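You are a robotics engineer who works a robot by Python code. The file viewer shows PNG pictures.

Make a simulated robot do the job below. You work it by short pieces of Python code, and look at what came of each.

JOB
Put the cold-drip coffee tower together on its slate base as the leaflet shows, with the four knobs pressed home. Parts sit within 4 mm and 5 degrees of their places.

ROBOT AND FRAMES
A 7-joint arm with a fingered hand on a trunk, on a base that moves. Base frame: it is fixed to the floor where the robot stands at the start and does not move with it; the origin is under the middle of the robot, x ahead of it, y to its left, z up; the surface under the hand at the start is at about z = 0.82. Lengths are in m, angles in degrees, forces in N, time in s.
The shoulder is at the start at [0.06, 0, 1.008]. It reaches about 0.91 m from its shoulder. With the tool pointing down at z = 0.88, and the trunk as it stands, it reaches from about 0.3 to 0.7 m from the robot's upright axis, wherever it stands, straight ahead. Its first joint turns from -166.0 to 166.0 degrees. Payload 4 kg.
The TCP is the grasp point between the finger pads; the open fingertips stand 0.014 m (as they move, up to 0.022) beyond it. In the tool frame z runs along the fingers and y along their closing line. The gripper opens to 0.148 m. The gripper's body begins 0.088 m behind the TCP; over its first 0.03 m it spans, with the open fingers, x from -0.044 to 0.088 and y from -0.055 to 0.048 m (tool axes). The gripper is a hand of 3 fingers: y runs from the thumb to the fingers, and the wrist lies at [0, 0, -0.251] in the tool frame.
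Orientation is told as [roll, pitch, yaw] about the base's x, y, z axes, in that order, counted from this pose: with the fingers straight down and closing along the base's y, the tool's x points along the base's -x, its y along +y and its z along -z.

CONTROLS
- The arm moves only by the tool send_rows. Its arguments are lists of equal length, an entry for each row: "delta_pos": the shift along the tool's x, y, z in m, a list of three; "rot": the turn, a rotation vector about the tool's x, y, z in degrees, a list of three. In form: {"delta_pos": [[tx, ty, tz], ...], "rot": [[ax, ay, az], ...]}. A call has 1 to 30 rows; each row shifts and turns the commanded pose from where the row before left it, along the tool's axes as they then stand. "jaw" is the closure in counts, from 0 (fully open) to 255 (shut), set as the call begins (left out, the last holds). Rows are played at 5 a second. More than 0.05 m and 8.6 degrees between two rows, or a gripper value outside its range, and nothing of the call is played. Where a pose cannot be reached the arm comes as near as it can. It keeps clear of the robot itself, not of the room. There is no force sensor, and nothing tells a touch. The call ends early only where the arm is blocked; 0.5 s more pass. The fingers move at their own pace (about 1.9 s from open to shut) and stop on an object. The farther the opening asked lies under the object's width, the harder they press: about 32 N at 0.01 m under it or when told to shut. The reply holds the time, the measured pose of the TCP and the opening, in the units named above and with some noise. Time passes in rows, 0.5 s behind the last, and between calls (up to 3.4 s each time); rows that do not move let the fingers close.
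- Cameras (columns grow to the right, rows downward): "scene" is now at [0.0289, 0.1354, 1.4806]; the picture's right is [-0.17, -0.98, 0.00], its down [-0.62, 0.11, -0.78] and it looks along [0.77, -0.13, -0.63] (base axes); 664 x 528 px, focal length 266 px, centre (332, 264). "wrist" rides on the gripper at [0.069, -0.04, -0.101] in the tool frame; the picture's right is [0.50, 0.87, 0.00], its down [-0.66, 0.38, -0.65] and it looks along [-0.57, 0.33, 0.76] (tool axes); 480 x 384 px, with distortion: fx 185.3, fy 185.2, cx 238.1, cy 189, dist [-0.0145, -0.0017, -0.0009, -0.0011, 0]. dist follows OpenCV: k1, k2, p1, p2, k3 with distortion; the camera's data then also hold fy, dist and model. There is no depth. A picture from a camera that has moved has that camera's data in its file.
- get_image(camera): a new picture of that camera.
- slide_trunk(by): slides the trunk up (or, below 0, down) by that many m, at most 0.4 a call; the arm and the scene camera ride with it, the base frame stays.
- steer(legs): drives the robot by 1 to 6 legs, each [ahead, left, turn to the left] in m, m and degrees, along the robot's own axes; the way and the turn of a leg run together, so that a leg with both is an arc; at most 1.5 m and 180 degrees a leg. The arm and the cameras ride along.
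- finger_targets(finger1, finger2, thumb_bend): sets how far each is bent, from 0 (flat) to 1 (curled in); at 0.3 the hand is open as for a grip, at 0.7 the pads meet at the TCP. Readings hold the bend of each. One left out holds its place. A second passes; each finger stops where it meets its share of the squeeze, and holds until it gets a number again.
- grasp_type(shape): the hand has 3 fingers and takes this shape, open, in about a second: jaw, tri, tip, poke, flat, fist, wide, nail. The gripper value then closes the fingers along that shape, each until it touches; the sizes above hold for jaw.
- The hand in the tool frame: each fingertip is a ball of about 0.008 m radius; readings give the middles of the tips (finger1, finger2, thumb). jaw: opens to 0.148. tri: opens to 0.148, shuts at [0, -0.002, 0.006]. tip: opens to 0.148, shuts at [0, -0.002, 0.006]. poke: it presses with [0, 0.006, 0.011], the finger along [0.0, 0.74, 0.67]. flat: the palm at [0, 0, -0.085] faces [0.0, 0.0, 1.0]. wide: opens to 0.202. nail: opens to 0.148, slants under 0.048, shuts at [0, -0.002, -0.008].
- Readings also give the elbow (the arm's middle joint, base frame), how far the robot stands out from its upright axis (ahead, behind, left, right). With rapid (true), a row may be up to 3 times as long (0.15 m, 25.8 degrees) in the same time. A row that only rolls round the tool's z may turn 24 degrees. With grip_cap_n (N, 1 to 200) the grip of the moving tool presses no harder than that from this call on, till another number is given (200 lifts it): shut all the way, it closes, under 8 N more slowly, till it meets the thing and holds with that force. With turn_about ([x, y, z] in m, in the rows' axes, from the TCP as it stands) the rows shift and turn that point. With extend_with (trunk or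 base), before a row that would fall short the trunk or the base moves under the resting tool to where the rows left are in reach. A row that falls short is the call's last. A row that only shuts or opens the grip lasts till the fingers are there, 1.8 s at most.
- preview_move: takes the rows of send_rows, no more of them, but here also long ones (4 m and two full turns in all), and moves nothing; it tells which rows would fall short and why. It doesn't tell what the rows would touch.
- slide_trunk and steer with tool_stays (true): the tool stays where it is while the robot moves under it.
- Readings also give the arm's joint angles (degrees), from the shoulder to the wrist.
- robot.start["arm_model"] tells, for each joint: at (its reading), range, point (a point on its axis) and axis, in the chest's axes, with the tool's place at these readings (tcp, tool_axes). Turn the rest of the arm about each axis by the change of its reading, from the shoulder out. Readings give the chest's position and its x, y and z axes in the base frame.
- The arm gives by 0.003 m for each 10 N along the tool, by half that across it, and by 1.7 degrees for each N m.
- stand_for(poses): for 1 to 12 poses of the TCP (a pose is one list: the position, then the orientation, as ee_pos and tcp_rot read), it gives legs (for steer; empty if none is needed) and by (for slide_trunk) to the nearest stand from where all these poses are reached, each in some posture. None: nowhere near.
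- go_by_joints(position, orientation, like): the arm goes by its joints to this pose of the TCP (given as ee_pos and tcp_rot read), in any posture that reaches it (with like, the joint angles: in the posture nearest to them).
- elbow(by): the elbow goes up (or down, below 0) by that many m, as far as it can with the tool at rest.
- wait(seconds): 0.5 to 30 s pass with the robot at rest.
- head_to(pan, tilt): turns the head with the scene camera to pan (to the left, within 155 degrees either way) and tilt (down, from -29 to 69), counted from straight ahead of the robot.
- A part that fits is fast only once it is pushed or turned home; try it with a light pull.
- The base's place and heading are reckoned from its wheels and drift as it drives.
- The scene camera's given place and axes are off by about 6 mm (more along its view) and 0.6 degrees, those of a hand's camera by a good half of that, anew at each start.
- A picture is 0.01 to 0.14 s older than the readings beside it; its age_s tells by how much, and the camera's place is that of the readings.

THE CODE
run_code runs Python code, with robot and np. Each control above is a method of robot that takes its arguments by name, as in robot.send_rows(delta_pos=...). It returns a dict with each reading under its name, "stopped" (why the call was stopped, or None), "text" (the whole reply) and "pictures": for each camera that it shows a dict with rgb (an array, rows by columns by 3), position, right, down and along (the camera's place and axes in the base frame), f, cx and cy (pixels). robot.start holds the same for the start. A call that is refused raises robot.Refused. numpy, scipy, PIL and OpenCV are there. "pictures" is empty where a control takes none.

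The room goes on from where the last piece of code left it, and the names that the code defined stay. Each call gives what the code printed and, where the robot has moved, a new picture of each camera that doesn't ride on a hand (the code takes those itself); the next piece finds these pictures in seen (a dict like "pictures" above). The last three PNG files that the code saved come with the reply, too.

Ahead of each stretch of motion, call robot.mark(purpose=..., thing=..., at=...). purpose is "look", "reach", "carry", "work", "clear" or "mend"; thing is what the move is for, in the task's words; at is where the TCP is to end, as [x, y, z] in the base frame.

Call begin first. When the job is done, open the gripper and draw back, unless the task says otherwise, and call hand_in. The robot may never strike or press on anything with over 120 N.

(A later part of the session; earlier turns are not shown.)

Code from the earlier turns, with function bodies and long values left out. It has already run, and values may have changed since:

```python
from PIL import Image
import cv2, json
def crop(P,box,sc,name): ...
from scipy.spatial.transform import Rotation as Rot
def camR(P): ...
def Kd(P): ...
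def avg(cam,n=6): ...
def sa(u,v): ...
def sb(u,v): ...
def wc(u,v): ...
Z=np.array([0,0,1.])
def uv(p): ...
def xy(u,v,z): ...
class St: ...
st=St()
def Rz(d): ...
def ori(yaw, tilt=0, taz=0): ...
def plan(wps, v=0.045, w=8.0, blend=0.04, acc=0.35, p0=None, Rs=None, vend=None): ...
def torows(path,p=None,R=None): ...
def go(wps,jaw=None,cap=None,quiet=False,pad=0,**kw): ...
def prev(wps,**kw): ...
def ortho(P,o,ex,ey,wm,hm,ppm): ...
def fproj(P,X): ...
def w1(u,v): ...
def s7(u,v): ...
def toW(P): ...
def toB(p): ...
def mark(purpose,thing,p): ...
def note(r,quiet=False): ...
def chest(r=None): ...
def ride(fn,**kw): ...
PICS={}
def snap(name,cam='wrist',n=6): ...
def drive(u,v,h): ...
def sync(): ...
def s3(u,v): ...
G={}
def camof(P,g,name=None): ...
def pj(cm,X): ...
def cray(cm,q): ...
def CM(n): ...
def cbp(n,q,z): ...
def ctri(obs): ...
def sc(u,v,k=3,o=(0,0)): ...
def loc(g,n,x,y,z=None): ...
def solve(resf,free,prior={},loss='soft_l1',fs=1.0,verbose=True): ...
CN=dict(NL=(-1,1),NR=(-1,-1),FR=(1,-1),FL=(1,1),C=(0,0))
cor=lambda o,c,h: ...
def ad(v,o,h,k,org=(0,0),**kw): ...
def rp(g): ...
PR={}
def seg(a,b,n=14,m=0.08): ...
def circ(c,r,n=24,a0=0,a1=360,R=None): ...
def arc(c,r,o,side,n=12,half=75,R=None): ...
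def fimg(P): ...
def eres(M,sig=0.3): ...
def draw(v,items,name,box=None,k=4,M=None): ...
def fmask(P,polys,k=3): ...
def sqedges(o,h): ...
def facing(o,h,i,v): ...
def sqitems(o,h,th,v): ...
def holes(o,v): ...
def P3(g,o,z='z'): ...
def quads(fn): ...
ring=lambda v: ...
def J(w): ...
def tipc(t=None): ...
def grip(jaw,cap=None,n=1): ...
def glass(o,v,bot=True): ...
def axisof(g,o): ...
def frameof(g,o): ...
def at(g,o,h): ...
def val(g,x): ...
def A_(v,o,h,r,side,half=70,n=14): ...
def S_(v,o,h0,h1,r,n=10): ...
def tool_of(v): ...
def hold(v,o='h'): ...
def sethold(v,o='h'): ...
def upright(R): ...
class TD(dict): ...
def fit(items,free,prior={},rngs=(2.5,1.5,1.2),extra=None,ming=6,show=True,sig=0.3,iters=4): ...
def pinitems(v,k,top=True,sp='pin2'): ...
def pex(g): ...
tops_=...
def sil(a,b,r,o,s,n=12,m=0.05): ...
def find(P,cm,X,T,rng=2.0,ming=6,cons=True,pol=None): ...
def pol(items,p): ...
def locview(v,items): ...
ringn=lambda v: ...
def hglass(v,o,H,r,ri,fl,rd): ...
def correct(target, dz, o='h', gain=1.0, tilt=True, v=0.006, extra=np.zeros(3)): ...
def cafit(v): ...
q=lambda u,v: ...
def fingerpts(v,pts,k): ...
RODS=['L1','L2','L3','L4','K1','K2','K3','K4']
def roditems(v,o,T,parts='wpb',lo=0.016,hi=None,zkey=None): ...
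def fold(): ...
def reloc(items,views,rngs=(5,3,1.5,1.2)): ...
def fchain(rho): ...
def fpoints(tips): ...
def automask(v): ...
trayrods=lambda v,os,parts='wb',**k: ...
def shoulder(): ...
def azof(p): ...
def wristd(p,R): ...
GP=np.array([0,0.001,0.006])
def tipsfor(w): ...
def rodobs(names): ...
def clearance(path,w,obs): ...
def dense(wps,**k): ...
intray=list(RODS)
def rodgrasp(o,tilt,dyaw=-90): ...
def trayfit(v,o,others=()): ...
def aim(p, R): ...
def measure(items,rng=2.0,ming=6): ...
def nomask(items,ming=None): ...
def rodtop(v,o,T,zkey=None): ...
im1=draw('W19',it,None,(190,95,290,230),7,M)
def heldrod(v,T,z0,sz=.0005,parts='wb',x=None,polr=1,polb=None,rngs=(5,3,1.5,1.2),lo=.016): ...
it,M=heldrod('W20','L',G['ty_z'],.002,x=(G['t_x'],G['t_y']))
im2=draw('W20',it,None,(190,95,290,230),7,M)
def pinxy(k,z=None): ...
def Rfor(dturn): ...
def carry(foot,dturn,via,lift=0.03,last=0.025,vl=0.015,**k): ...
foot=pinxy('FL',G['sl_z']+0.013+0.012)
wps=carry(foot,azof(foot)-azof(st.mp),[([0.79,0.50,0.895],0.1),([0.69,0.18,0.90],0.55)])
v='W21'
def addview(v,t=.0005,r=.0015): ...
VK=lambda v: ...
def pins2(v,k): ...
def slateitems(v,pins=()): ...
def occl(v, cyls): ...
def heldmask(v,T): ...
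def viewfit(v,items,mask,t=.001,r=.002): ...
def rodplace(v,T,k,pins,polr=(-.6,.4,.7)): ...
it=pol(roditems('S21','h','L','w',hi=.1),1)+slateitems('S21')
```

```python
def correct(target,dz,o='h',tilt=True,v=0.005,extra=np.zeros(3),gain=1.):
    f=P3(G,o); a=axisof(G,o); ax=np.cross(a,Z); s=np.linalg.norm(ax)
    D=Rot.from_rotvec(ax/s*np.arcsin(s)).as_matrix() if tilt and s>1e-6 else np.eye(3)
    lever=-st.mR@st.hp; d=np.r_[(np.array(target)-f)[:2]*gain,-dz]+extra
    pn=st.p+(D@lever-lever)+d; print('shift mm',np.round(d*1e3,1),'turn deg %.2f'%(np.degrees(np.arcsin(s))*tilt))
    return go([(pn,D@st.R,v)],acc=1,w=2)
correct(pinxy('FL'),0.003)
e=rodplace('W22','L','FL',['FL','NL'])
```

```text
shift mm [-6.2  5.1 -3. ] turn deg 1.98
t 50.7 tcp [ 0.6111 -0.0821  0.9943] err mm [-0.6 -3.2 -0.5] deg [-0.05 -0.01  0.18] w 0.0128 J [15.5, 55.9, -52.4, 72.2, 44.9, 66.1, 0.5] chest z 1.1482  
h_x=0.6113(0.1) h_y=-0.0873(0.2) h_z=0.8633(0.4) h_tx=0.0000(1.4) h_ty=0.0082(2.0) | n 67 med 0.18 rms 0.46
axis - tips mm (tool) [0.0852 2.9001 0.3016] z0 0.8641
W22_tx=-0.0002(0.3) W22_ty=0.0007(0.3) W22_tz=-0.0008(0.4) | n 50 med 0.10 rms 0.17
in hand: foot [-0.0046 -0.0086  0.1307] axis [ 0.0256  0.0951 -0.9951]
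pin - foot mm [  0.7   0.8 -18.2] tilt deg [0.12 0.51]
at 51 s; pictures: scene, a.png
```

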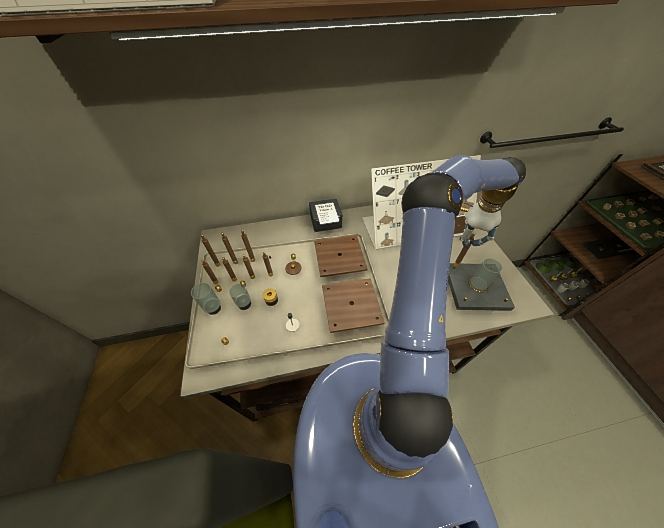

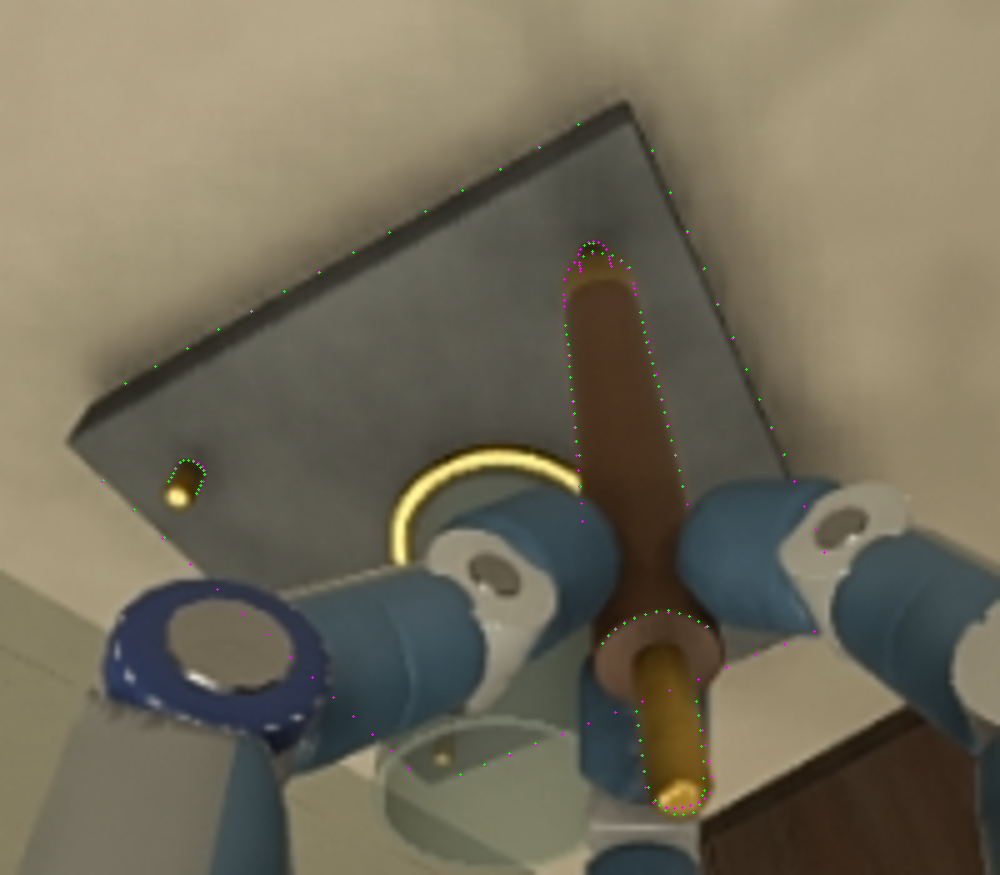

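```python
def heldrod(v,T,z0,sz=.0005,parts='wb',x=None,polr=1,polb=None,rngs=(5,3,1.5,1.2),lo=.016):
    P=PICS[v]; c=P['tcp']+P['tR']@st.tc_
    G.update(h_z=z0)
    if x is not None: G.update(h_x=x[0],h_y=x[1],h_tx=0.,h_ty=0.)
    it=pol(roditems(v,'h',T,'w',lo=lo,hi=G[T+'h']-.03),polr)+pol(roditems(v,'h',T,'b'),polr if polb is None else polb)+rodtop(v,'h',T)
    ex=lambda g:[(at(g,'h',(c[2]-g['h_z'])/axisof(g,'h')[2])-c)[k]/st.tcs for k in(0,1)]
    M=fit(it,['h_x','h_y','h_z','h_tx','h_ty'],{'h_z':(z0,sz),'h_tx':(0,.1),'h_ty':(0,.1)},rngs=rngs,extra=ex,ming=4,sig=.5); print('axis - grip mm (tool)',P['tR'].T@np.r_[np.array(ex(G))*st.tcs*1e3,0],'z0 %.4f'%z0)
    return it,M
print([tipc(PICS[v]['tips'])[0] for v in('W20','W21','W22')])
st.tc_=np.array([-0.0006,0.0016,0.006]); st.tcs=.0003
def rodplace(v,T,k,pins,polr=(-.6,.4,.7),polb=(-1,-.5,.6)):
    if v not in PICS: snap(v)
    automask(v); sethold(v); P=PICS[v]
    z0=(P['tcp']+P['tR']@(st.tc_-st.ha*st.hL))[2]
    for key in VK(v): G.pop(key,None)
    it2,M2=heldrod(v,T,z0,.0003,polr=polr,polb=polb,rngs=(6,3,1.5))
    it1=slateitems(v,pins); M1=viewfit(v,it1,heldmask(v,T))
    D=Rot.from_rotvec([G[v+'_r'+a] for a in 'xyz']).as_matrix(); X=P['tcp']+D@(P3(G,'h')-P['tcp'])+[G[v+'_t'+a] for a in 'xyz']; a=D@axisof(G,'h')
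    hold(v); G.update(h_x=X[0],h_y=X[1],h_z=X[2],h_tx=a[0]/a[2],h_ty=a[1]/a[2])
    e=pinxy(k)-P3(G,'h'); print('pin - foot mm',np.round(e*1e3,1),'tilt deg',np.degrees([G['h_tx'],G['h_ty']]).round(2))
    draw(v,it1+it2,'a.png',(140,70,300,235),5,M1+M2); return e
st.hL=np.linalg.norm(np.array([-0.0072,-0.0137,0.1288])-st.tc_)
e=rodplace('W22','L','FL',['FL','NL'])
go([(st.p+[e[0]*.7,e[1]*.7,-0.0105],None,0.004)],acc=1)
e=rodplace('W23','L','FL',['NL'])
```

```text
[array([-0.0007,  0.0009,  0.0058]), array([-0.0014,  0.0004,  0.0058]), array([-0.0014,  0.0004,  0.0058])]
h_x=0.6116(0.2) h_y=-0.0868(0.3) h_z=0.8647(0.2) h_tx=0.0028(1.6) h_ty=0.0135(2.3) | n 66 med 0.28 rms 0.39
axis - grip mm (tool) [0.1917 0.9194 0.0994] z0 0.8646
W22_tx=-0.0002(0.3) W22_ty=0.0007(0.3) W22_tz=-0.0008(0.4) | n 50 med 0.10 rms 0.17
in hand: foot [-0.0041 -0.0088  0.1293] axis [ 0.0301  0.0912 -0.9954]
pin - foot mm [  0.5   0.4 -19.6] tilt deg [0.28 0.81]
t 51.6 tcp [ 0.6108 -0.0798  0.9848] err mm [-1.2 -1.1  0.5] deg [-0.05 -0.01  0.18] w 0.0128 J [15.2, 56.2, -51.9, 73.3, 45.3, 64.7, 0.2] chest z 1.1481  
h_x=0.6083(0.6) h_y=-0.0895(1.0) h_z=0.8547(0.3) h_tx=0.0302(4.7) h_ty=0.0622(7.4) | n 61 med 0.22 rms 0.46
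axis - grip mm (tool) [0.9249 0.1159 0.0331] z0 0.8551
W23_tx=-0.0004(0.3) W23_ty=-0.0009(0.3) W23_tz=-0.0001(0.4) | n 46 med 0.12 rms 0.16
in hand: foot [-0.0087 -0.0052  0.1301] axis [ 0.0728  0.0553 -0.9958]
pin - foot mm [  3.9   4.8 -10.2] tilt deg [1.82 3.66]
at 52 s; pictures: scene, a.png
```

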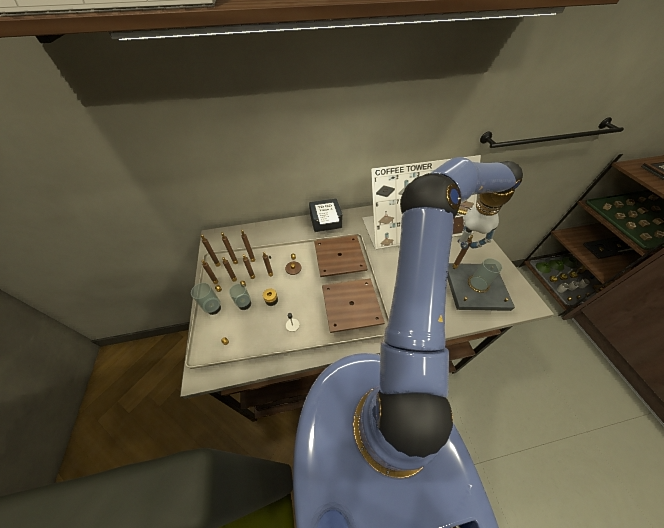

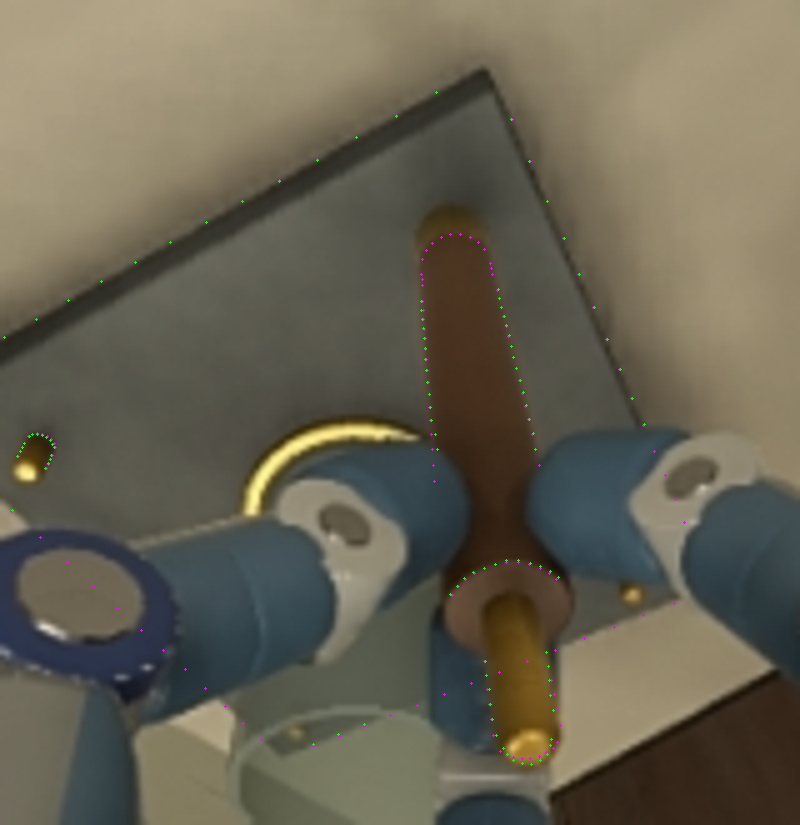

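```python
def collar(v,o): return pol([(v,lambda g,c:arc(at(g,o,'fh'),g['rr'],c,'near',8,45,frameof(g,o)))],(.4,1,-.4))
G.update(h_x=.8249,h_y=.5618,h_z=.8244,h_tx=-.0081,h_ty=-.0088,fh=.013); fit(collar('W20','h'),['fh'],rngs=(3,1.5),ming=2)
def heldrod(v,T,z0,sz=.0005,parts='wb',x=None,polr=1,polb=None,rngs=(5,3,1.5,1.2),lo=.02):
    P=PICS[v]; c=P['tcp']+P['tR']@st.tc_
    G.update(h_z=z0)
    if x is not None: G.update(h_x=x[0],h_y=x[1],h_tx=0.,h_ty=0.)
    it=pol(roditems(v,'h',T,'w',lo=lo,hi=G[T+'h']-.03),polr)+pol(roditems(v,'h',T,'b'),polr if polb is None else polb)+rodtop(v,'h',T)+collar(v,'h')
    ex=lambda g:[(at(g,'h',(c[2]-g['h_z'])/axisof(g,'h')[2])-c)[k]/st.tcs for k in(0,1)]
    M=fit(it,['h_x','h_y','h_z','h_tx','h_ty'],{'h_z':(z0,sz),'h_tx':(0,.1),'h_ty':(0,.1)},rngs=rngs,extra=ex,ming=2.5,sig=.5); print('axis - grip mm (tool)',P['tR'].T@np.r_[np.array(ex(G))*st.tcs*1e3,0],'z0 %.4f'%z0)
    return it,M
YEL=(-.5,-.3,1)
for v in('W22','W23'):
    st.hp=np.array([-0.0041,-0.0088,0.1293]); st.ha=np.array([0.0301,0.0912,-0.9954])
    e=rodplace(v,'L','FL',['NL'],polb=YEL)
```

```text
fh=0.0185(0.4) | n 8 med 0.13 rms 0.13
h_x=0.6118(0.2) h_y=-0.0864(0.2) h_z=0.8647(0.2) h_tx=0.0011(1.4) h_ty=0.0102(1.8) | n 84 med 0.22 rms 0.44
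axis - grip mm (tool) [0.2087 0.8956 0.0973] z0 0.8646
W22_tx=-0.0003(0.3) W22_ty=0.0006(0.3) W22_tz=-0.0007(0.4) | n 47 med 0.12 rms 0.17
in hand: foot [-0.0038 -0.0091  0.1293] axis [ 0.0274  0.0936 -0.9952]
pin - foot mm [  0.3  -0.  -19.7] tilt deg [0.15 0.62]
h_x=0.6118(0.1) h_y=-0.0838(0.2) h_z=0.8540(0.2) h_tx=0.0036(1.4) h_ty=0.0189(1.7) | n 84 med 0.24 rms 0.36
axis - grip mm (tool) [ 1.2244 -0.1261  0.0149] z0 0.8551
W23_tx=-0.0004(0.3) W23_ty=-0.0009(0.3) W23_tz=-0.0001(0.4) | n 46 med 0.12 rms 0.16
in hand: foot [-0.0035 -0.0093  0.1304] axis [ 0.0328  0.0864 -0.9957]
pin - foot mm [ 0.4 -0.9 -9.6] tilt deg [0.3  1.18]
at 52 s; pictures: a.png
```

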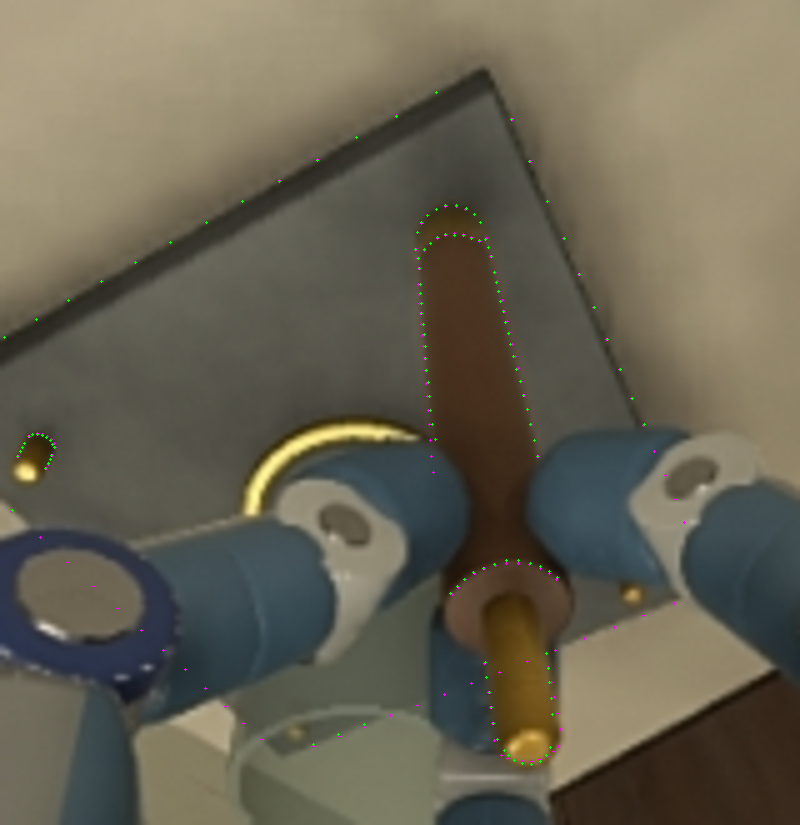

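```python
vs=[v for v in PICS if v[0]=='W' and 'tcp' in PICS[v]]
T_=np.array([PICS[v]['tR'].T@(PICS[v]['position']-PICS[v]['tcp']) for v in vs]); Rm=Rot.from_matrix(np.array([PICS[v]['tR'].T@camR(PICS[v]) for v in vs]))
MT=np.median(T_,0); MR=Rm.mean().as_matrix()
print(MT,MR)
for v,t,r in zip(vs,T_,Rm): print(v,np.round((t-MT)*1e3,1),np.round((r*Rm.mean().inv()).as_rotvec(degrees=True),2),end=' | ')
```

```text
[ 0.068  -0.0404 -0.1013] [[ 0.4999 -0.6554 -0.5661]
 [ 0.8661  0.3786  0.3265]
 [ 0.0003 -0.6535  0.7569]]
W2 [-0.5 -0.7 -0.5] [-0.02 -0.01  0.07] | W3 [-0.3 -0.8 -0.3] [-0.04  0.18 -0.01] | W4 [0.4 1.2 0.7] [0.09 0.04 0.  ] | W5 [-0.7 -0.3  0.6] [ 0.03  0.   -0.08] | W6 [-0.1 -0.2  1.8] [ 0.01 -0.05 -0.15] | W7 [-0.2 -0.   1.7] [ 0.08 -0.01 -0.17] | W8 [ 0.8  1.4 -0.5] [0.11 0.09 0.05] | W9 [-0.1 -1.3 -0.1] [-0.1  -0.14  0.03] | W10 [ 0.3  0.9 -0. ] [-0.07 -0.12  0.11] | W11 [ 0. -1.  1.] [-0.09 -0.08 -0.05] | W12 [2.  2.2 0. ] [-0.03  0.04 -0.  ] | W13 [-0.2 -1.1  0.4] [-0.05  0.09  0.01] | W14 [ 0.3  0.2 -1.3] [-0.11 -0.1  -0.04] | W15 [ 0.4 -1.1  1. ] [-0.03  0.16 -0.07] | W17 [ 0.7  0.1 -1.7] [ 0.1  -0.15  0.13] | W18 [ 1.3 -0.8 -0.4] [ 0.08 -0.06  0.05] | W19 [-0.9  0.1 -0.4] [-0.03  0.15  0.06] | W20 [-0.4  0.7  0.6] [ 0.01  0.04 -0.03] | W21 [ 0.9  1.1 -0.2] [ 0.12 -0.04  0.15] | W22 [-0.1  1.3  1.1] [-0.06  0.04 -0.02] | W23 [1.5 0.  2.1] [ 0.01 -0.09 -0.05] |
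at 52 s; pictures: none, as the robot has not moved
```

```python
MT=np.array([0.0685,-0.0400,-0.1010])
def fuse(P):
    if P.get('fused') or P['cam']!='wrist' or 'tcp' not in P: return
    R2=camR(P)@MR.T; R=Rot.from_matrix(np.array([R2,P['tR']])).mean().as_matrix(); p=(P['position']-R@MT+P['tcp'])/2
    C=R@MR; P.update(tcp=p,tR=R,position=p+R@MT,right=C[:,0],down=C[:,1],along=C[:,2],_R=C,fused=True)
for v in vs: fuse(PICS[v])
def snap(name,cam='wrist',n=6):
    P=toW(avg(cam,n)); P.update(stand=st.stand,cam=cam,tcp=st.mp.copy(),tR=st.mR.copy(),cp=st.p.copy(),cR=st.R.copy(),tips=np.array(st.r['fingertips']),Rc=st.Rc.copy(),tc=st.tc.copy(),r=st.log[-1]); PICS[name]=P
    if cam=='wrist': fuse(P); st.mp,st.mR=P['tcp'].copy(),P['tR'].copy(); automask(name)
    return P
go([(st.p+[0,-0.0006,-0.012],None,0.005)],acc=1)
st.hp=np.array([-0.0038,-0.0091,0.1293]); st.ha=np.array([0.0301,0.0912,-0.9954])
e=rodplace('W24','L','FL',['NL'],polb=YEL)
```

```text
t 52.5 tcp [ 0.61   -0.0801  0.976 ] err mm [-2.  -0.8  3.7] deg [-0.11 -0.14  0.28] w 0.0128 J [15.5, 56.9, -51.3, 73.7, 45.7, 63.5, -0.3] chest z 1.1483  
h_x=0.6123(0.2) h_y=-0.0849(0.2) h_z=0.8460(0.2) h_tx=-0.0095(1.5) h_ty=0.0146(1.8) | n 80 med 0.15 rms 0.38
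axis - grip mm (tool) [-0.0612  0.447   0.0455] z0 0.8458
W24_tx=-0.0007(0.3) W24_ty=-0.0007(0.3) W24_tz=-0.0024(0.4) | n 43 med 0.09 rms 0.26
in hand: foot [-0.0032 -0.0088  0.1293] axis [ 0.0203  0.0875 -0.996 ]
pin - foot mm [ 0.  -0.1  0.7] tilt deg [-0.52  0.89]
at 53 s; pictures: scene, a.png
```

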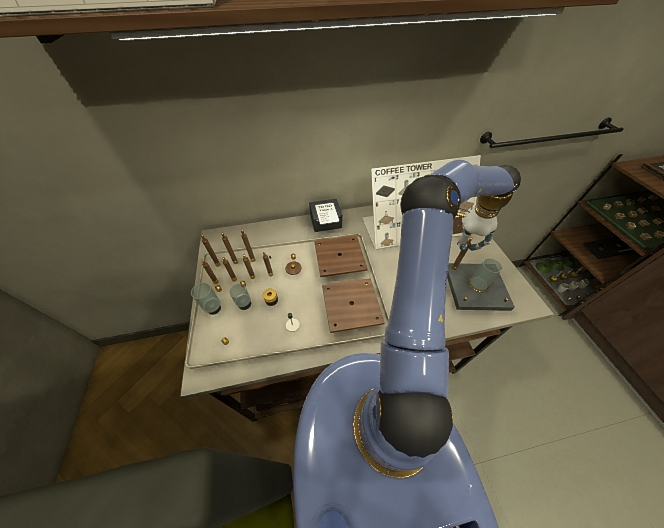

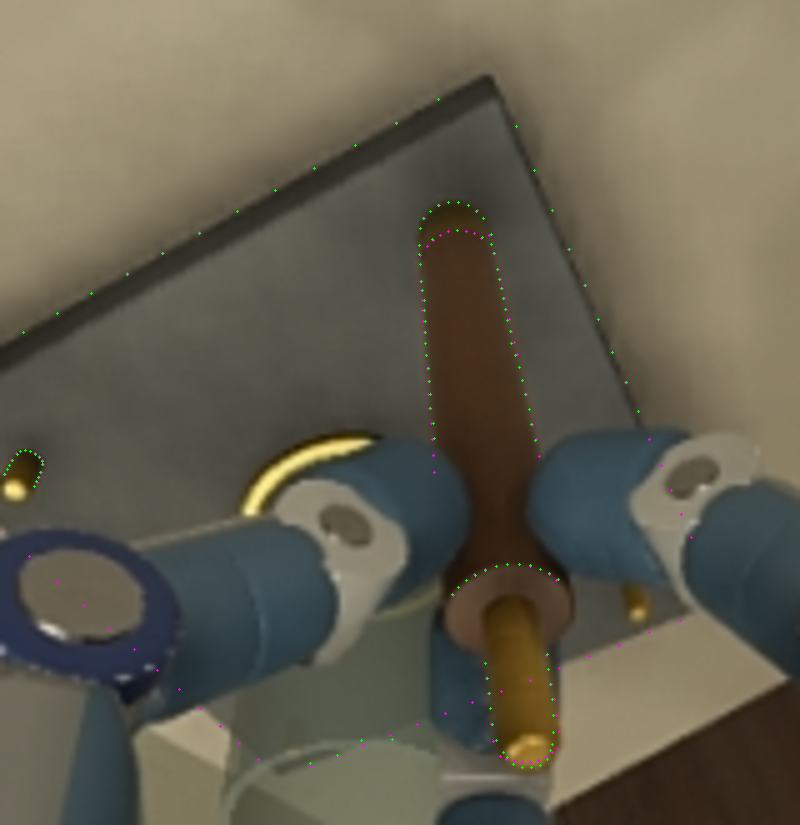

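```python
placed={}
def setplaced(name,k,z): p=pinxy(k); G[name+'_x'],G[name+'_y'],G[name+'_z']=p[0],p[1],z; placed[name]=k
def tower_obs(): return rodobs(list(placed))+[('carafe',loc(G,'sl',0,0),.104,.029)]
setplaced('L1','FL',G['sl_z'])
mark('clear','long rod',st.p+[0,0,0.06])
grip(J(0.038))
snap('W25')
for dy in(-90,-105,-120,-135):
    pg,Rg=rodgrasp('L2',13,dy); print(dy,round(wristd(pg+[0,0,.02],Rg),3),clearance(dense([(pg,Rg)],p0=pg-Rg[:,2]*.06,Rs=Rg),0.038,rodobs(intray)))
pg,Rg=rodgrasp('L2',13,-115); ph=pg-Rg[:,2]*0.055
wps=[(st.p-st.R[:,2]*0.06,None,0.03),([0.68,0.25,1.05],ori(-120,10,-10)),(ph-Rg[:,2]*.025,Rg),(ph,Rg,0.015)]
print(clearance(dense(wps,blend=.025),0.038,rodobs(intray)+tower_obs()))
mark('reach','long rod',pg)
go(wps,blend=.025)
def trayfit(v,o,show=True):
    snap(v); x,y=G[o+'_x'],G[o+'_y']; G.update(t_x=x,t_y=y)
    it=pol(roditems(v,'t',o[0],'wb',zkey='ty_z'),1)+rodtop(v,'t',o[0],'ty_z')[:1]
    M=fit(it,['t_x','t_y'],{'t_x':(x,.003),'t_y':(y,.003)},rngs=(4,2,1.2),show=False); d=np.array([G['t_x']-x,G['t_y']-y,0]); print('seen offset mm',d*1e3,'n',sum(m[4].sum() for m in M))
    if show: draw(v,it,'a.png',(120,40,360,240),3,M)
    return d
d=trayfit('W26','L2'); S26=snap('S26','scene',4); crop(S26,(425,225,535,320),7,'b.png')
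```

```text
t 53.9 tcp [ 0.6113 -0.0798  0.972 ] err mm [-0.7 -0.6 -0.3] deg [-0.05 -0.01  0.18] w 0.0373 J [15.5, 57.0, -51.2, 73.8, 45.7, 63.4, -0.2] chest z 1.1481  
  tips [[0.023, 0.0127, 0.0059], [-0.0225, 0.0133, 0.0057], [-0.0003, -0.0266, 0.006]] centre [ 0.0001 -0.0003  0.0059] rho 0.0263 [0.6, 0.6, 0.6]
-90 0.652 {'L2': 6, 'L3': 6, 'K2': 29}
-105 0.652 {'L2': 5, 'L3': 8, 'K2': 22}
-120 0.652 {'L2': 5, 'L3': 17, 'K2': 19}
-135 0.652 {'L2': 4, 'L3': 28, 'K2': 24}
{'L2': 14, 'L1': 2}
t 59.2 tcp [0.8115 0.6191 1.0071] err mm [-2.5 -1.1  2.4] deg [-0.05 -0.18 -0.13] w 0.0374 J [-37.9, 63.6, -37.8, 43.0, 36.6, 68.0, 12.3] chest z 1.1486  
seen offset mm [-0.3734  0.1997  0.    ] n 58
at 59 s; pictures: scene, a.png, b.png
```

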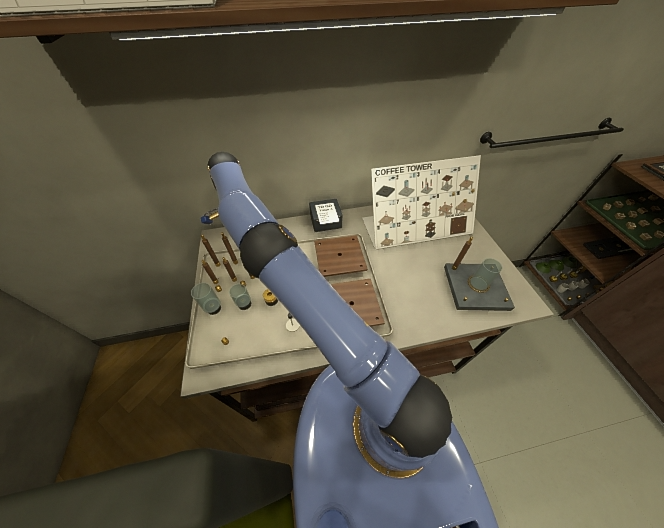

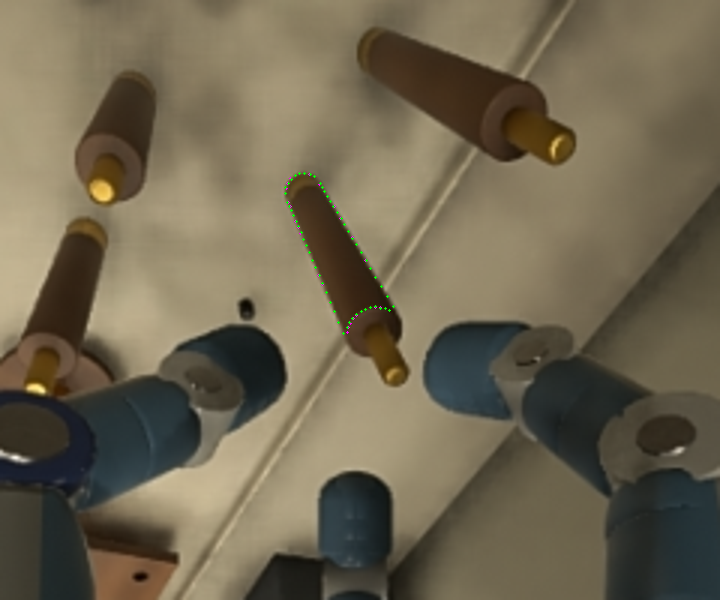

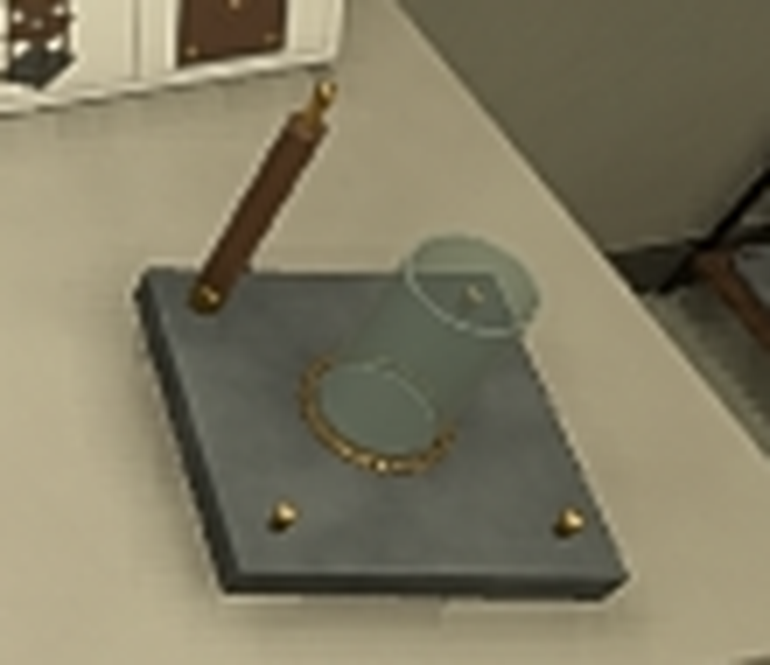

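```python
for v in('W6','W8','W15','W17','W18','W19','W21','W22','W23','W24','W25','W26','W5','W14'): automask(v)
PICS['W6']['mask']=occl('W6',[([.6226,.4904,.824],[.6226,.4904,.928],.031)]); 
for v in('W21','W22','W23','W24','W25'): PICS[v]['mask']=occl(v,[(pinxy('FL'),pinxy('FL',1.0),.014),(loc(G,'sl',0,0),loc(G,'sl',0,0,.95),.032)])
G.update(T1_x=.8242,T1_y=.5607)
cal=[]
for v in('W0','W2','W3','W4','W8','W14','W21','W23','W25','S5','S4','S0','S17'): cal+=pol(sqitems('sl','sl_h','slt',v),1)
cal+=tops_+pinitems('W8','NL')+pinitems('W8','NR')+pins2('W21','NL')+pins2('W23','NL')+pins2('W25','NL')
for v in('W4','W5','W6','W15','W17','S3','S0','W0','S2'):
    for o in('b1','b2'): cal+=pol(sqitems(o,'bh','bt',v),1)
for v in('W4','W5','W6','W15','W17'):
    for o in('b1','b2'): cal+=pol(holes(o,v),1)
for v in('W4','W5','W6','S3','S5'): cal+=[(v,lambda g,c,a=a:circ(np.array([g['pl_x'],g['pl_y'],g['pl_z']]),g['pl_r'],8,a,a+80)) for a in(0,90,180,270)]
def tr(v,os,top=False):
    it=[]
    for o in os:
        T='L' if o[0] in 'LT' else 'K'; it+=pol(roditems(v,o,T,'wb',zkey='ty_z',lo=.02),1)
        if top: it+=rodtop(v,o,T,'ty_z')[:1]
    return it
cal+=tr('S3',['T1']+RODS[1:])+tr('W5',['T1','L4','K1','K3','K4'])+tr('W17',['T1','K1'],1)+tr('W18',['T1','L2'],1)+tr('W19',['T1','L2','K1'],1)+tr('W26',['L2','L3','K2','K1'],1)+tr('W6',['T1','K3','K4'])+tr('S17',['L3','L4','K3','K4'])
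views=['W0','W2','W3','W4','W5','W6','W8','W14','W15','W17','W18','W19','W21','W23','W25','W26']
for v in views: addview(v,.0005,.0013)
G.update(st3_x=0.,st3_y=0.,st3_a=0.); print(st.stand,[PICS[v]['stand'] for v in views])
fr=[k for k in G if k.split('_')[0] in('wrist','scene','sl','b1','b2','pl','st0','st2','st3','T1')+tuple(RODS[1:])]+['bh','bt','slt','rh','rc','ty_z','rr','fr','Lh','Kh','sr','pin']+sum([VK(v) for v in views],[])
old=dict(G)
M=fit(cal,fr,{**PR,'pin':(.066,.00003),'bt':(.008,.002)},rngs=(2,1.3,1.2),extra=lambda g:np.r_[pex(g),[(g['st2_'+a]-old['st2_'+a]-g['st3_'+a])/1e-5 for a in 'xya']],show=[k for k in fr if k[0]!='W'])
print({v:np.round([G[v+'_t'+a]*1e3 for a in 'xyz'],1).tolist() for v in views})
```

```text
3 [0, 0, 1, 1, 1, 1, 1, 1, 1, 2, 3, 3, 3, 3, 3, 3]
wrist_tx=0.0003(0.3) wrist_ty=-0.0035(0.8) wrist_tz=-0.0007(0.9) wrist_rx=0.0022(0.7) wrist_ry=-0.0015(0.7) wrist_rz=0.0011(0.6) wrist_cx=-0.3572(109.3) wrist_cy=-0.2557(146.8) scene_tx=0.0016(0.8) scene_ty=-0.0016(1.1) scene_tz=-0.0077(0.9) scene_rx=0.0033(1.1) scene_ry=-0.0030(0.8) scene_rz=0.0029(0.5) scene_cx=-0.2495(228.4) scene_cy=-0.1101(281.0) sl_x=0.5321(0.2) sl_y=-0.1339(0.2) sl_z=0.8453(1.2) sl_a=-0.2391(0.9) sl_h=0.0898(0.0) b1_x=0.5468(0.3) b1_y=0.3135(0.2) b1_z=0.8573(1.2) b1_a=-0.0479(0.8) b2_x=0.7563(0.3) b2_y=0.3037(0.3) b2_z=0.8578(1.2) b2_a=-0.0479(0.9) st0_x=-0.0022(0.2) st0_y=-0.0010(0.4) st0_a=0.0006(0.7) pl_x=0.5270(0.3) pl_y=0.5111(0.3) pl_z=0.8296(1.3) pl_r=0.0218(0.0) L2_x=0.8265(0.5) L2_y=0.6254(0.3) L4_x=0.8326(0.6) L4_y=0.7550(0.5) K1_x=0.7438(0.4) K1_y=0.5644(0.3) K2_x=0.7469(0.4) K2_y=0.6292(0.3) K3_x=0.7496(0.5) K3_y=0.6939(0.4) K4_x=0.7528(0.5) K4_y=0.7588(0.4) L3_x=0.8294(0.5) L3_y=0.6900(0.4) st2_x=-0.0017(0.3) st2_y=0.0012(0.3) st2_a=0.0003(0.4) T1_x=0.8235(0.5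) T1_y=0.5606(0.3) st3_x=-0.0004(0.3) st3_y=-0.0010(0.3) st3_a=0.0008(0.4) bh=0.0851(0.1) bt=0.0088(0.1) slt=0.0220(0.2) rh=0.0050(0.0) rc=0.0078(0.1) ty_z=0.8245(1.3) rr=0.0088(0.0) fr=0.0087(0.0) Lh=0.1335(0.3) Kh=0.1037(0.3) sr=0.0083(0.1) pin=0.0660(0.0) | n 3515 med 0.10 rms 0.18
{'W0': [0.9, 0.4, -0.6], 'W2': [0.1, -0.4, 0.8], 'W3': [0.6, 0.5, -0.1], 'W4': [-0.5, -0.4, -0.1], 'W5': [-0.1, -0.1, -0.1], 'W6': [-0.7, -0.0, -0.6], 'W8': [0.1, 0.3, 0.4], 'W14': [-0.0, -0.0, 0.4], 'W15': [-0.3, 0.5, 0.2], 'W17': [0.7, 0.1, 1.2], 'W18': [-0.3, -0.3, 0.2], 'W19': [0.2, -0.6, -0.0], 'W21': [-0.8, 0.4, -0.7], 'W23': [0.0, -0.2, -0.4], 'W25': [-0.0, -0.0, -0.7], 'W26': [0.4, 0.1, -0.1]}
at 59 s; pictures: none, as the robot has not moved
```

```python
fold(); G['pin']=G['pin2']=.066; setplaced('L1','FL',G['sl_z']); G['rg_z']=G['sl_z']+.0045
st.n=26
def nv(): st.n+=1; return 'W%d'%st.n
def rodpick(o,tilt,dy,d,cap=12):
    pg,Rg=rodgrasp(o,tilt,dy); pg=pg+d; pc,Rc_=aim(pg,Rg)
    go([(pc,Rc_,0.018)],jaw=J(0.038))
    d=trayfit(nv(),o,False); X=np.array([G['t_x'],G['t_y'],0]); g=st.mp+st.mR@GP; e=(X-g)[:2]; print('rod - grip point mm',e*1e3,'z',g[2])
    if np.linalg.norm(e)>.002: go([(st.p+np.r_[e,0],None,0.003)],acc=1)
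    grip(255,cap); v=nv(); snap(v); st.tc_=tipc()[0]*[.5,.5,0]+[-.0003,.0008,.006]; st.tcs=.001
    it,M=heldrod(v,o[0],G['ty_z'],.0005,x=(G['t_x'],G['t_y'])); draw(v,it,'b.png',(170,90,310,240),5,M); hold(v)
    s=(st.hp[2]-.006)/-st.ha[2]; st.hL=s; st.tc_=st.hp+st.ha*s; st.tcs=.0003; print('grip',st.tc_,'L',s); intray.remove(o)
rodpick('L2',13,-115,np.zeros(3))
```

```text
t 60.7 tcp [0.8243 0.6237 0.9513] err mm [-2.9 -2.2  2. ] deg [-0.07 -0.33 -0.2 ] w 0.0374 J [-35.5, 70.9, -36.0, 37.0, 37.0, 65.5, 13.7] chest z 1.1486  
seen offset mm [-0.0332  0.0814  0.    ] n 59
rod - grip point mm [-0.0769  1.2152] z 0.9453503809770111
t 62.4 tcp [0.8242 0.6238 0.9512] err mm [-3.1 -2.1  1.9] deg [-0.07 -0.33 -0.1 ] w 0.0148 J [-35.5, 70.9, -36.0, 37.1, 37.0, 65.5, 13.6] chest z 1.1486  
  tips [[0.0128, 0.0073, 0.0061], [-0.0116, 0.0068, 0.0065], [-0.0006, -0.0136, 0.0052]] centre [0.0007 0.0003 0.0059] rho 0.0140 [0.67, 0.67, 0.66]
h_x=0.8269(0.2) h_y=0.6260(0.2) h_z=0.8245(0.4) h_tx=-0.0115(1.8) h_ty=-0.0170(2.0) | n 72 med 0.06 rms 0.13
axis - grip mm (tool) [-0.4275 -0.8202 -0.2157] z0 0.8245
in hand: foot [-0.0097 -0.0235  0.1239] axis [ 0.0774  0.1959 -0.9776]
grip [-0.0004  0.0001  0.006 ] L 0.12059357005178999
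at 62 s; pictures: scene, b.png
```

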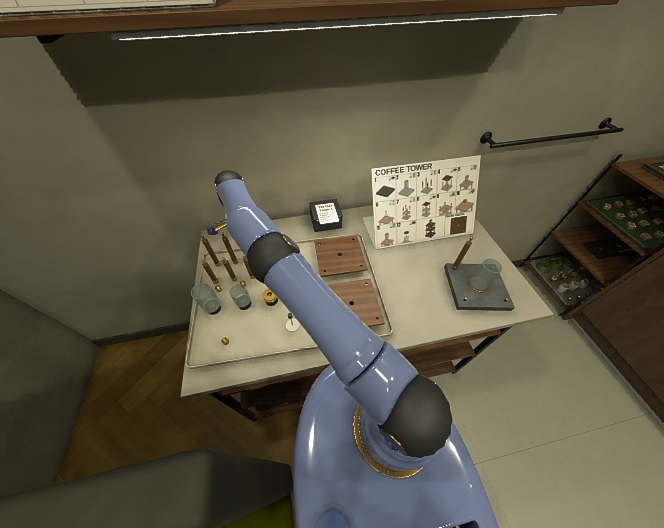

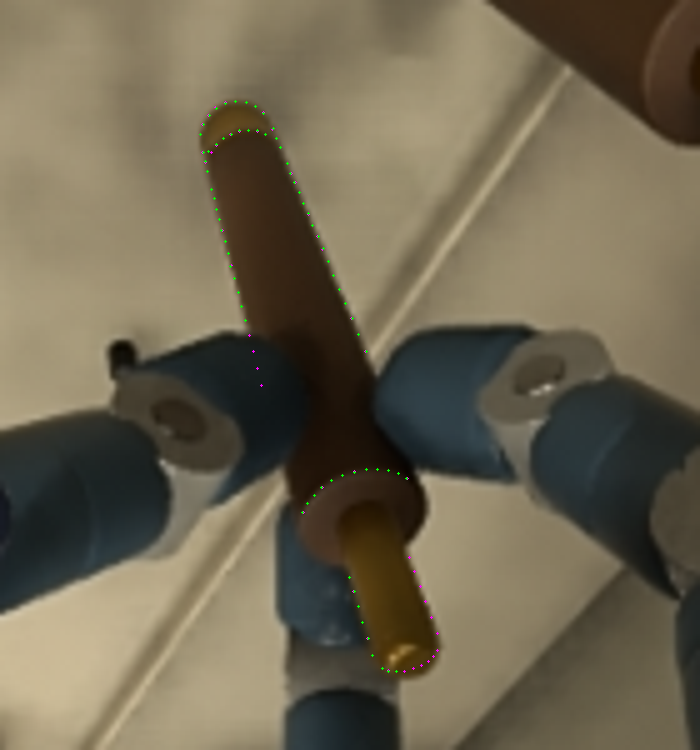

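```python
def swing(f):
    a=st.ha*(1-f)+np.array([0,0,-1.])*f; st.ha=a/np.linalg.norm(a); st.hp=st.tc_-st.ha*st.hL
def clearance(path,w,obs,held=None):
    fp=np.vstack([fpoints(tipsfor(w)),[[0.069,-0.04,-0.115,0.022]],[[0,0,-0.13,0.05]]]); best={}
    if held: fp=np.vstack([fp]+[np.r_[st.hp+st.ha*s,held[1]] for s in np.linspace(held[1],held[0],10)])
    for p,R in path:
        X=p+fp[:,:3]@R.T
        for n,b,h,r in obs:
            dr=np.hypot(X[:,0]-b[0],X[:,1]-b[1])-r; dz=np.maximum(X[:,2]-b[2]-h,b[2]-X[:,2]); d=np.where((dr<0)&(dz<0),np.maximum(dr,dz),np.hypot(np.maximum(dr,0),np.maximum(dz,0)))-fp[:,3]
            best[n]=min(best.get(n,9),d.min())
    return {k:round(v*1e3) for k,v in best.items() if v<0.03}
def tray_obs(): return rodobs(intray)+[(n,np.array(b),h,r) for n,(b,h,r) in loose.items()]
loose={'plunger':([.527,.511,.8245],.072,.012),'valve':([.633,.570,.8245],.043,.023),'funnel':([.638,.66,.8245],.085,.028),'tank':([.641,.76,.8245],.115,.032),'lid':([.75,.478,.8245],.025,.03),'b1':([.547,.3135,.8245],.033,.12),'b2':([.756,.304,.8245],.033,.12)}
swing(.25)
foot=pinxy('FR',G['sl_z']+0.013+0.010)
wps=carry(foot,azof(foot)-azof(st.mp),[([0.80,0.55,0.895],0.05),([0.69,0.10,0.92],0.65),([0.665,-0.13,0.92],0.9)],last=.03)
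cl=clearance(dense(wps,blend=0.03),0.015,tray_obs()+tower_obs(),(.13,.009)); print(cl); assert min(cl.values())>8
mark('carry','long rod',wps[-1][0]-[0,0,0.023])
go(wps,blend=0.03)
def rodplace(v,T,k,pins,polr=(-.6,.4,.7),polb=YEL,rngs=(6,3,1.5)):
    if v not in PICS: snap(v)
    automask(v); sethold(v); P=PICS[v]
    for key in VK(v): G.pop(key,None)
    # coarse search over the swing
    best=None; a0=st.ha.copy()
    for dx in np.arange(-.09,.091,.03):
        for dy in np.arange(-.09,.091,.03):
            a=a0+[dx,dy,0]; st.ha=a/np.linalg.norm(a); st.hp=st.tc_-st.ha*st.hL; sethold(v)
            it=pol(roditems(v,'h',T,'w',lo=.02,hi=G[T+'h']-.03),polr)+collar(v,'h')+rodtop(v,'h',T)
            s=sum(m[4].sum() for m in measure(it,2,5))-20*np.hypot(dx,dy)
            if best is None or s>best[0]: best=(s,st.ha.copy())
    st.ha=best[1]; st.hp=st.tc_-st.ha*st.hL; sethold(v)
    it2,M2=heldrod(v,T,G['h_z'],.0005,polr=polr,polb=polb,rngs=(4,2.5,1.5))
    it1=slateitems(v,pins); m=heldmask(v,T)|occl(v,[(b,b+[0,0,h],r+.002) for n,b,h,r in tower_obs() if n!='carafe']); M1=viewfit(v,it1,m)
    D=Rot.from_rotvec([G[v+'_r'+a] for a in 'xyz']).as_matrix(); X=P['tcp']+D@(P3(G,'h')-P['tcp'])+[G[v+'_t'+a] for a in 'xyz']; a=D@axisof(G,'h')
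    hold(v); G.update(h_x=X[0],h_y=X[1],h_z=X[2],h_tx=a[0]/a[2],h_ty=a[1]/a[2])
    e=pinxy(k)-P3(G,'h'); print('pin - foot mm',np.round(e*1e3,1),'tilt deg',np.degrees([G['h_tx'],G['h_ty']]).round(2))
    draw(v,it1+it2,'a.png',(110,50,330,235),4,M1+M2); return e
e=rodplace(nv(),'L','FR',['FR','NR'])
```

```text
max wrist dist 0.654
{'L3': 18, 'K2': 27}
t 68.1 tcp [ 0.5842 -0.21    0.9936] err mm [0.7 0.6 0.4] deg [ 0.12 -0.05 -0.14] w 0.0152 J [37.0, 67.3, -49.8, 43.0, 47.1, 74.2, 9.5] chest z 1.1478  
h_x=0.5857(0.2) h_y=-0.2109(0.2) h_z=0.8673(0.2) h_tx=-0.0119(1.5) h_ty=-0.0113(1.8) | n 81 med 0.15 rms 0.35
axis - grip mm (tool) [0.2048 0.2439 0.047 ] z0 0.8670
W29_tx=-0.0002(0.3) W29_ty=0.0002(0.3) W29_tz=0.0004(0.3) | n 52 med 0.07 rms 0.21
in hand: foot [-0.0052 -0.018   0.1248] axis [ 0.042   0.1522 -0.9875]
pin - foot mm [ -4.9  -3.2 -22.4] tilt deg [-0.7  -0.76]
at 68 s; pictures: scene, a.png
```

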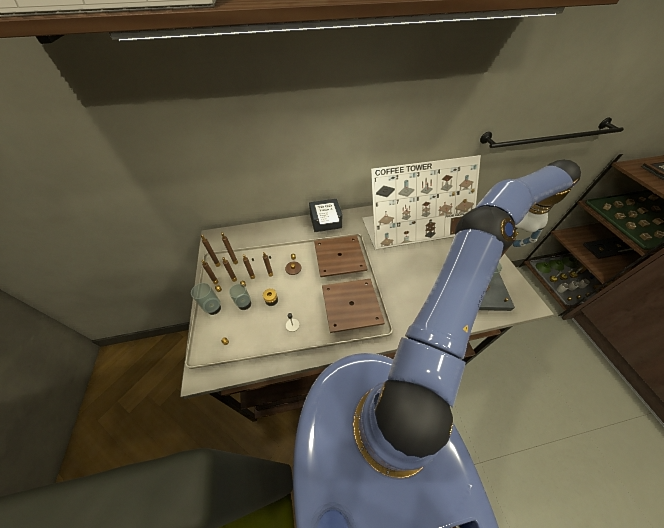

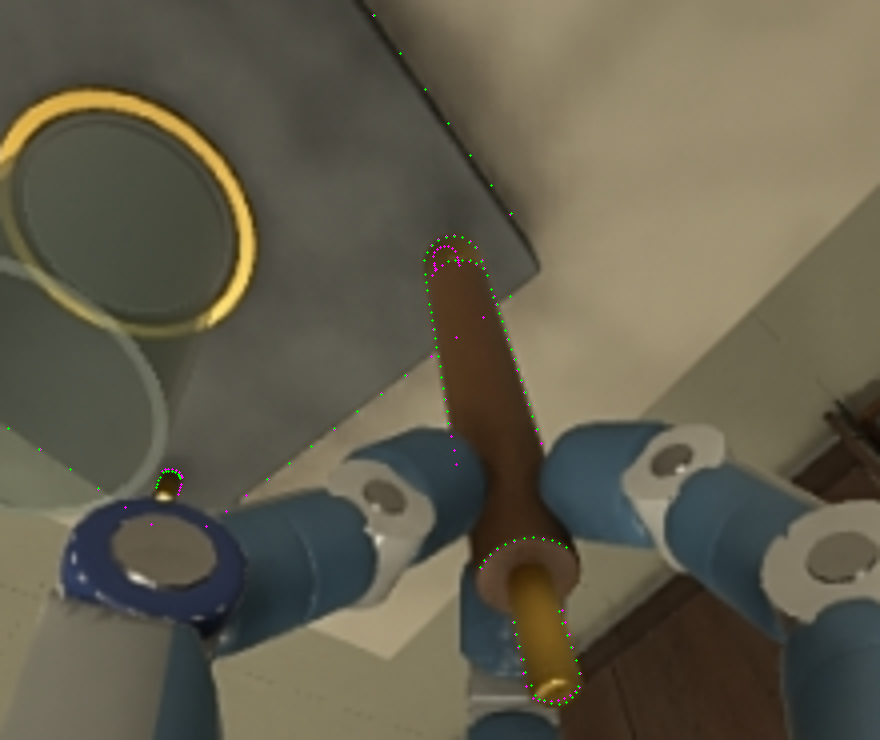

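```python
def settle(T,k,pins,e,tol=.0011,fn=None,gap=.0165):
    fn=fn or (lambda: rodplace(nv(),T,k,pins))
    for i in range(3):
        if np.linalg.norm(e[:2])<tol and np.hypot(G['h_tx'],G['h_ty'])<.02: return e
        correct(P3(G,'h')+e,max(0,-e[2]-gap)); e=fn()
    assert np.linalg.norm(e[:2])<tol*1.3
    return e
e=settle('L','FR',['FR','NR'],e)
def insert(e,over=.0015):
    p=st.p.copy(); d=np.r_[e[:2]*.7,0]
    go([(p+d+[0,0,-.007],None,.004),(p+d+[0,0,e[2]-over],None,.005)],acc=1,blend=.001)
err0=st.mp-st.p
insert(e); e=rodplace(nv(),'L','FR',['NR'])
```

```text
shift mm [-4.9 -3.2 -5.9] turn deg 1.03
t 68.9 tcp [ 0.5804 -0.2126  0.987 ] err mm [ 0.3 -0.5 -0.4] deg [ 0.35 -0.14 -0.06] w 0.0152 J [36.1, 68.4, -52.7, 43.7, 49.4, 73.9, 8.4] chest z 1.147  
h_x=0.5856(0.3) h_y=-0.2089(0.3) h_z=0.8605(0.2) h_tx=-0.0397(2.7) h_ty=-0.0488(2.9) | n 66 med 0.32 rms 0.41
axis - grip mm (tool) [0.3884 0.075  0.0283] z0 0.8613
W30_tx=0.0004(0.3) W30_ty=0.0002(0.3) W30_tz=-0.0001(0.3) | n 53 med 0.07 rms 0.17
in hand: foot [ 0.0007 -0.0231  0.1249] axis [-0.006   0.1916 -0.9814]
pin - foot mm [ -5.4  -5.3 -15.1] tilt deg [-2.31 -2.92]
shift mm [-5.4 -5.3  0. ] turn deg 3.72
t 69.6 tcp [ 0.5796 -0.2121  0.9891] err mm [-0.2 -1.2  1.5] deg [ 0.06 -0.25  0.09] w 0.0152 J [32.5, 67.5, -54.5, 48.1, 47.5, 70.6, 8.4] chest z 1.147  
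h_x=0.5797(0.2) h_y=-0.2147(0.2) h_z=0.8622(0.2) h_tx=-0.0028(1.8) h_ty=0.0073(1.9) | n 71 med 0.18 rms 0.35
axis - grip mm (tool) [0.3876 0.1078 0.0199] z0 0.8627
W31_tx=0.0005(0.3) W31_ty=0.0012(0.3) W31_tz=-0.0004(0.3) | n 47 med 0.06 rms 0.20
in hand: foot [ 0.0007 -0.0228  0.1249] axis [-0.0059  0.1899 -0.9818]
pin - foot mm [  0.3  -0.4 -16.5] tilt deg [-0.2   0.28]
t 70.7 tcp [ 0.5786 -0.2135  0.9749] err mm [-1.4 -2.3  5.3] deg [-0.23 -0.31  0.1 ] w 0.0165 J [32.5, 68.3, -53.9, 48.7, 47.7, 68.9, 8.1] chest z 1.1478  
h_x=0.5841(0.3) h_y=-0.2113(0.3) h_z=0.8495(0.3) h_tx=-0.0464(3.6) h_ty=-0.0358(3.7) | n 35 med 0.44 rms 0.65
axis - grip mm (tool) [0.1845 0.5042 0.1032] z0 0.8489
W32_tx=0.0009(0.3) W32_ty=0.0007(0.3) W32_tz=0.0009(0.2) | n 42 med 0.07 rms 0.17
in hand: foot [ 0.0067 -0.0267  0.1229] axis [-0.0572  0.2268 -0.9723]
pin - foot mm [-4.4 -3.3 -5. ] tilt deg [-2.71 -2.17]
at 71 s; pictures: scene, a.png
```

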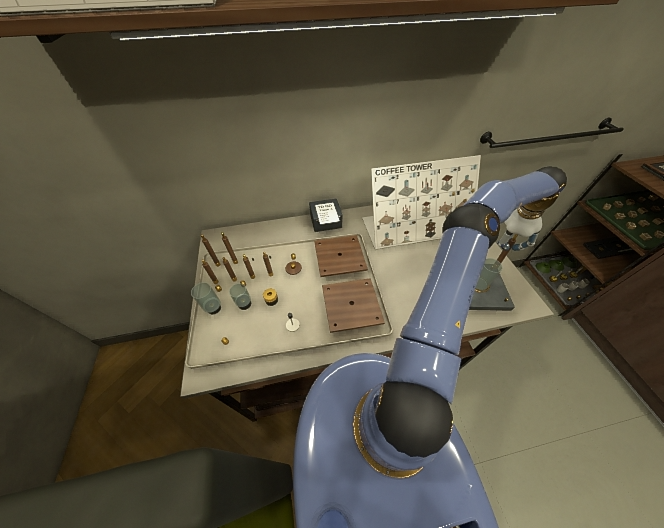

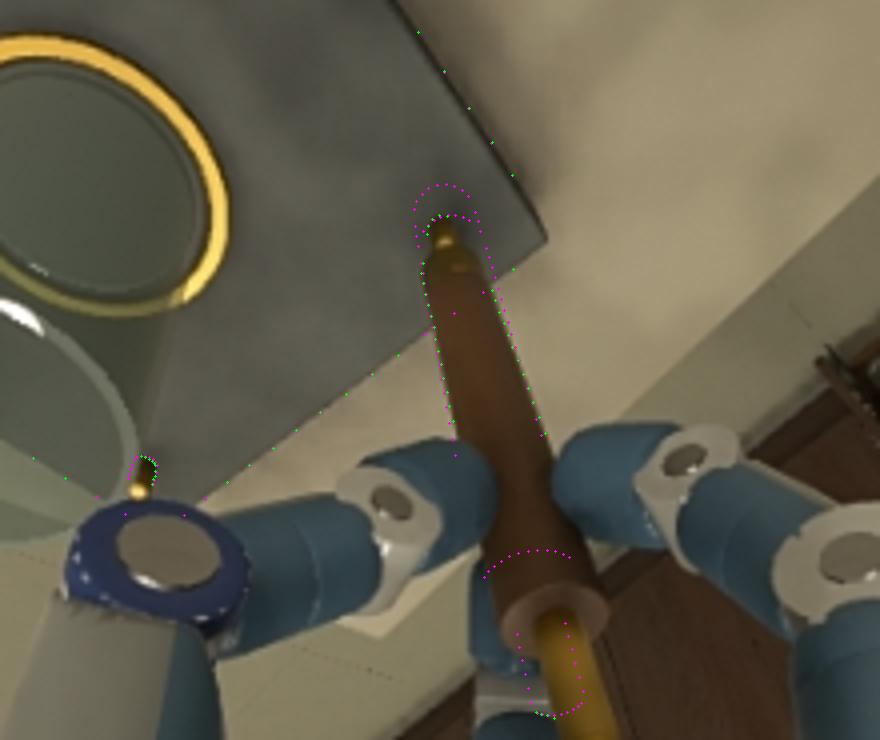

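```python
mark('mend','long rod',st.p+[0,0,.018])
go([(st.p+[0,0,0.018],None,0.008)],acc=1)
v=nv(); snap(v); print(v,tipc())
ims=[np.array(Image.fromarray(PICS[x]['rgb']).crop((195,80,285,255)).resize((360,700),Image.BICUBIC)) for x in('W29','W31','W32',v)]
Image.fromarray(np.hstack(ims)).save('a.png')
```

```text
t 71.7 tcp [ 0.58   -0.2131  0.9876] err mm [-0.1 -1.9 -0. ] deg [ 0.16 -0.23  0.09] w 0.0145 J [33.1, 67.8, -53.9, 47.1, 47.0, 70.7, 8.7] chest z 1.1486  
W33 (array([0.0006, 0.001 , 0.0053]), np.float64(0.013627691263582022))
at 72 s; pictures: scene, a.png
```

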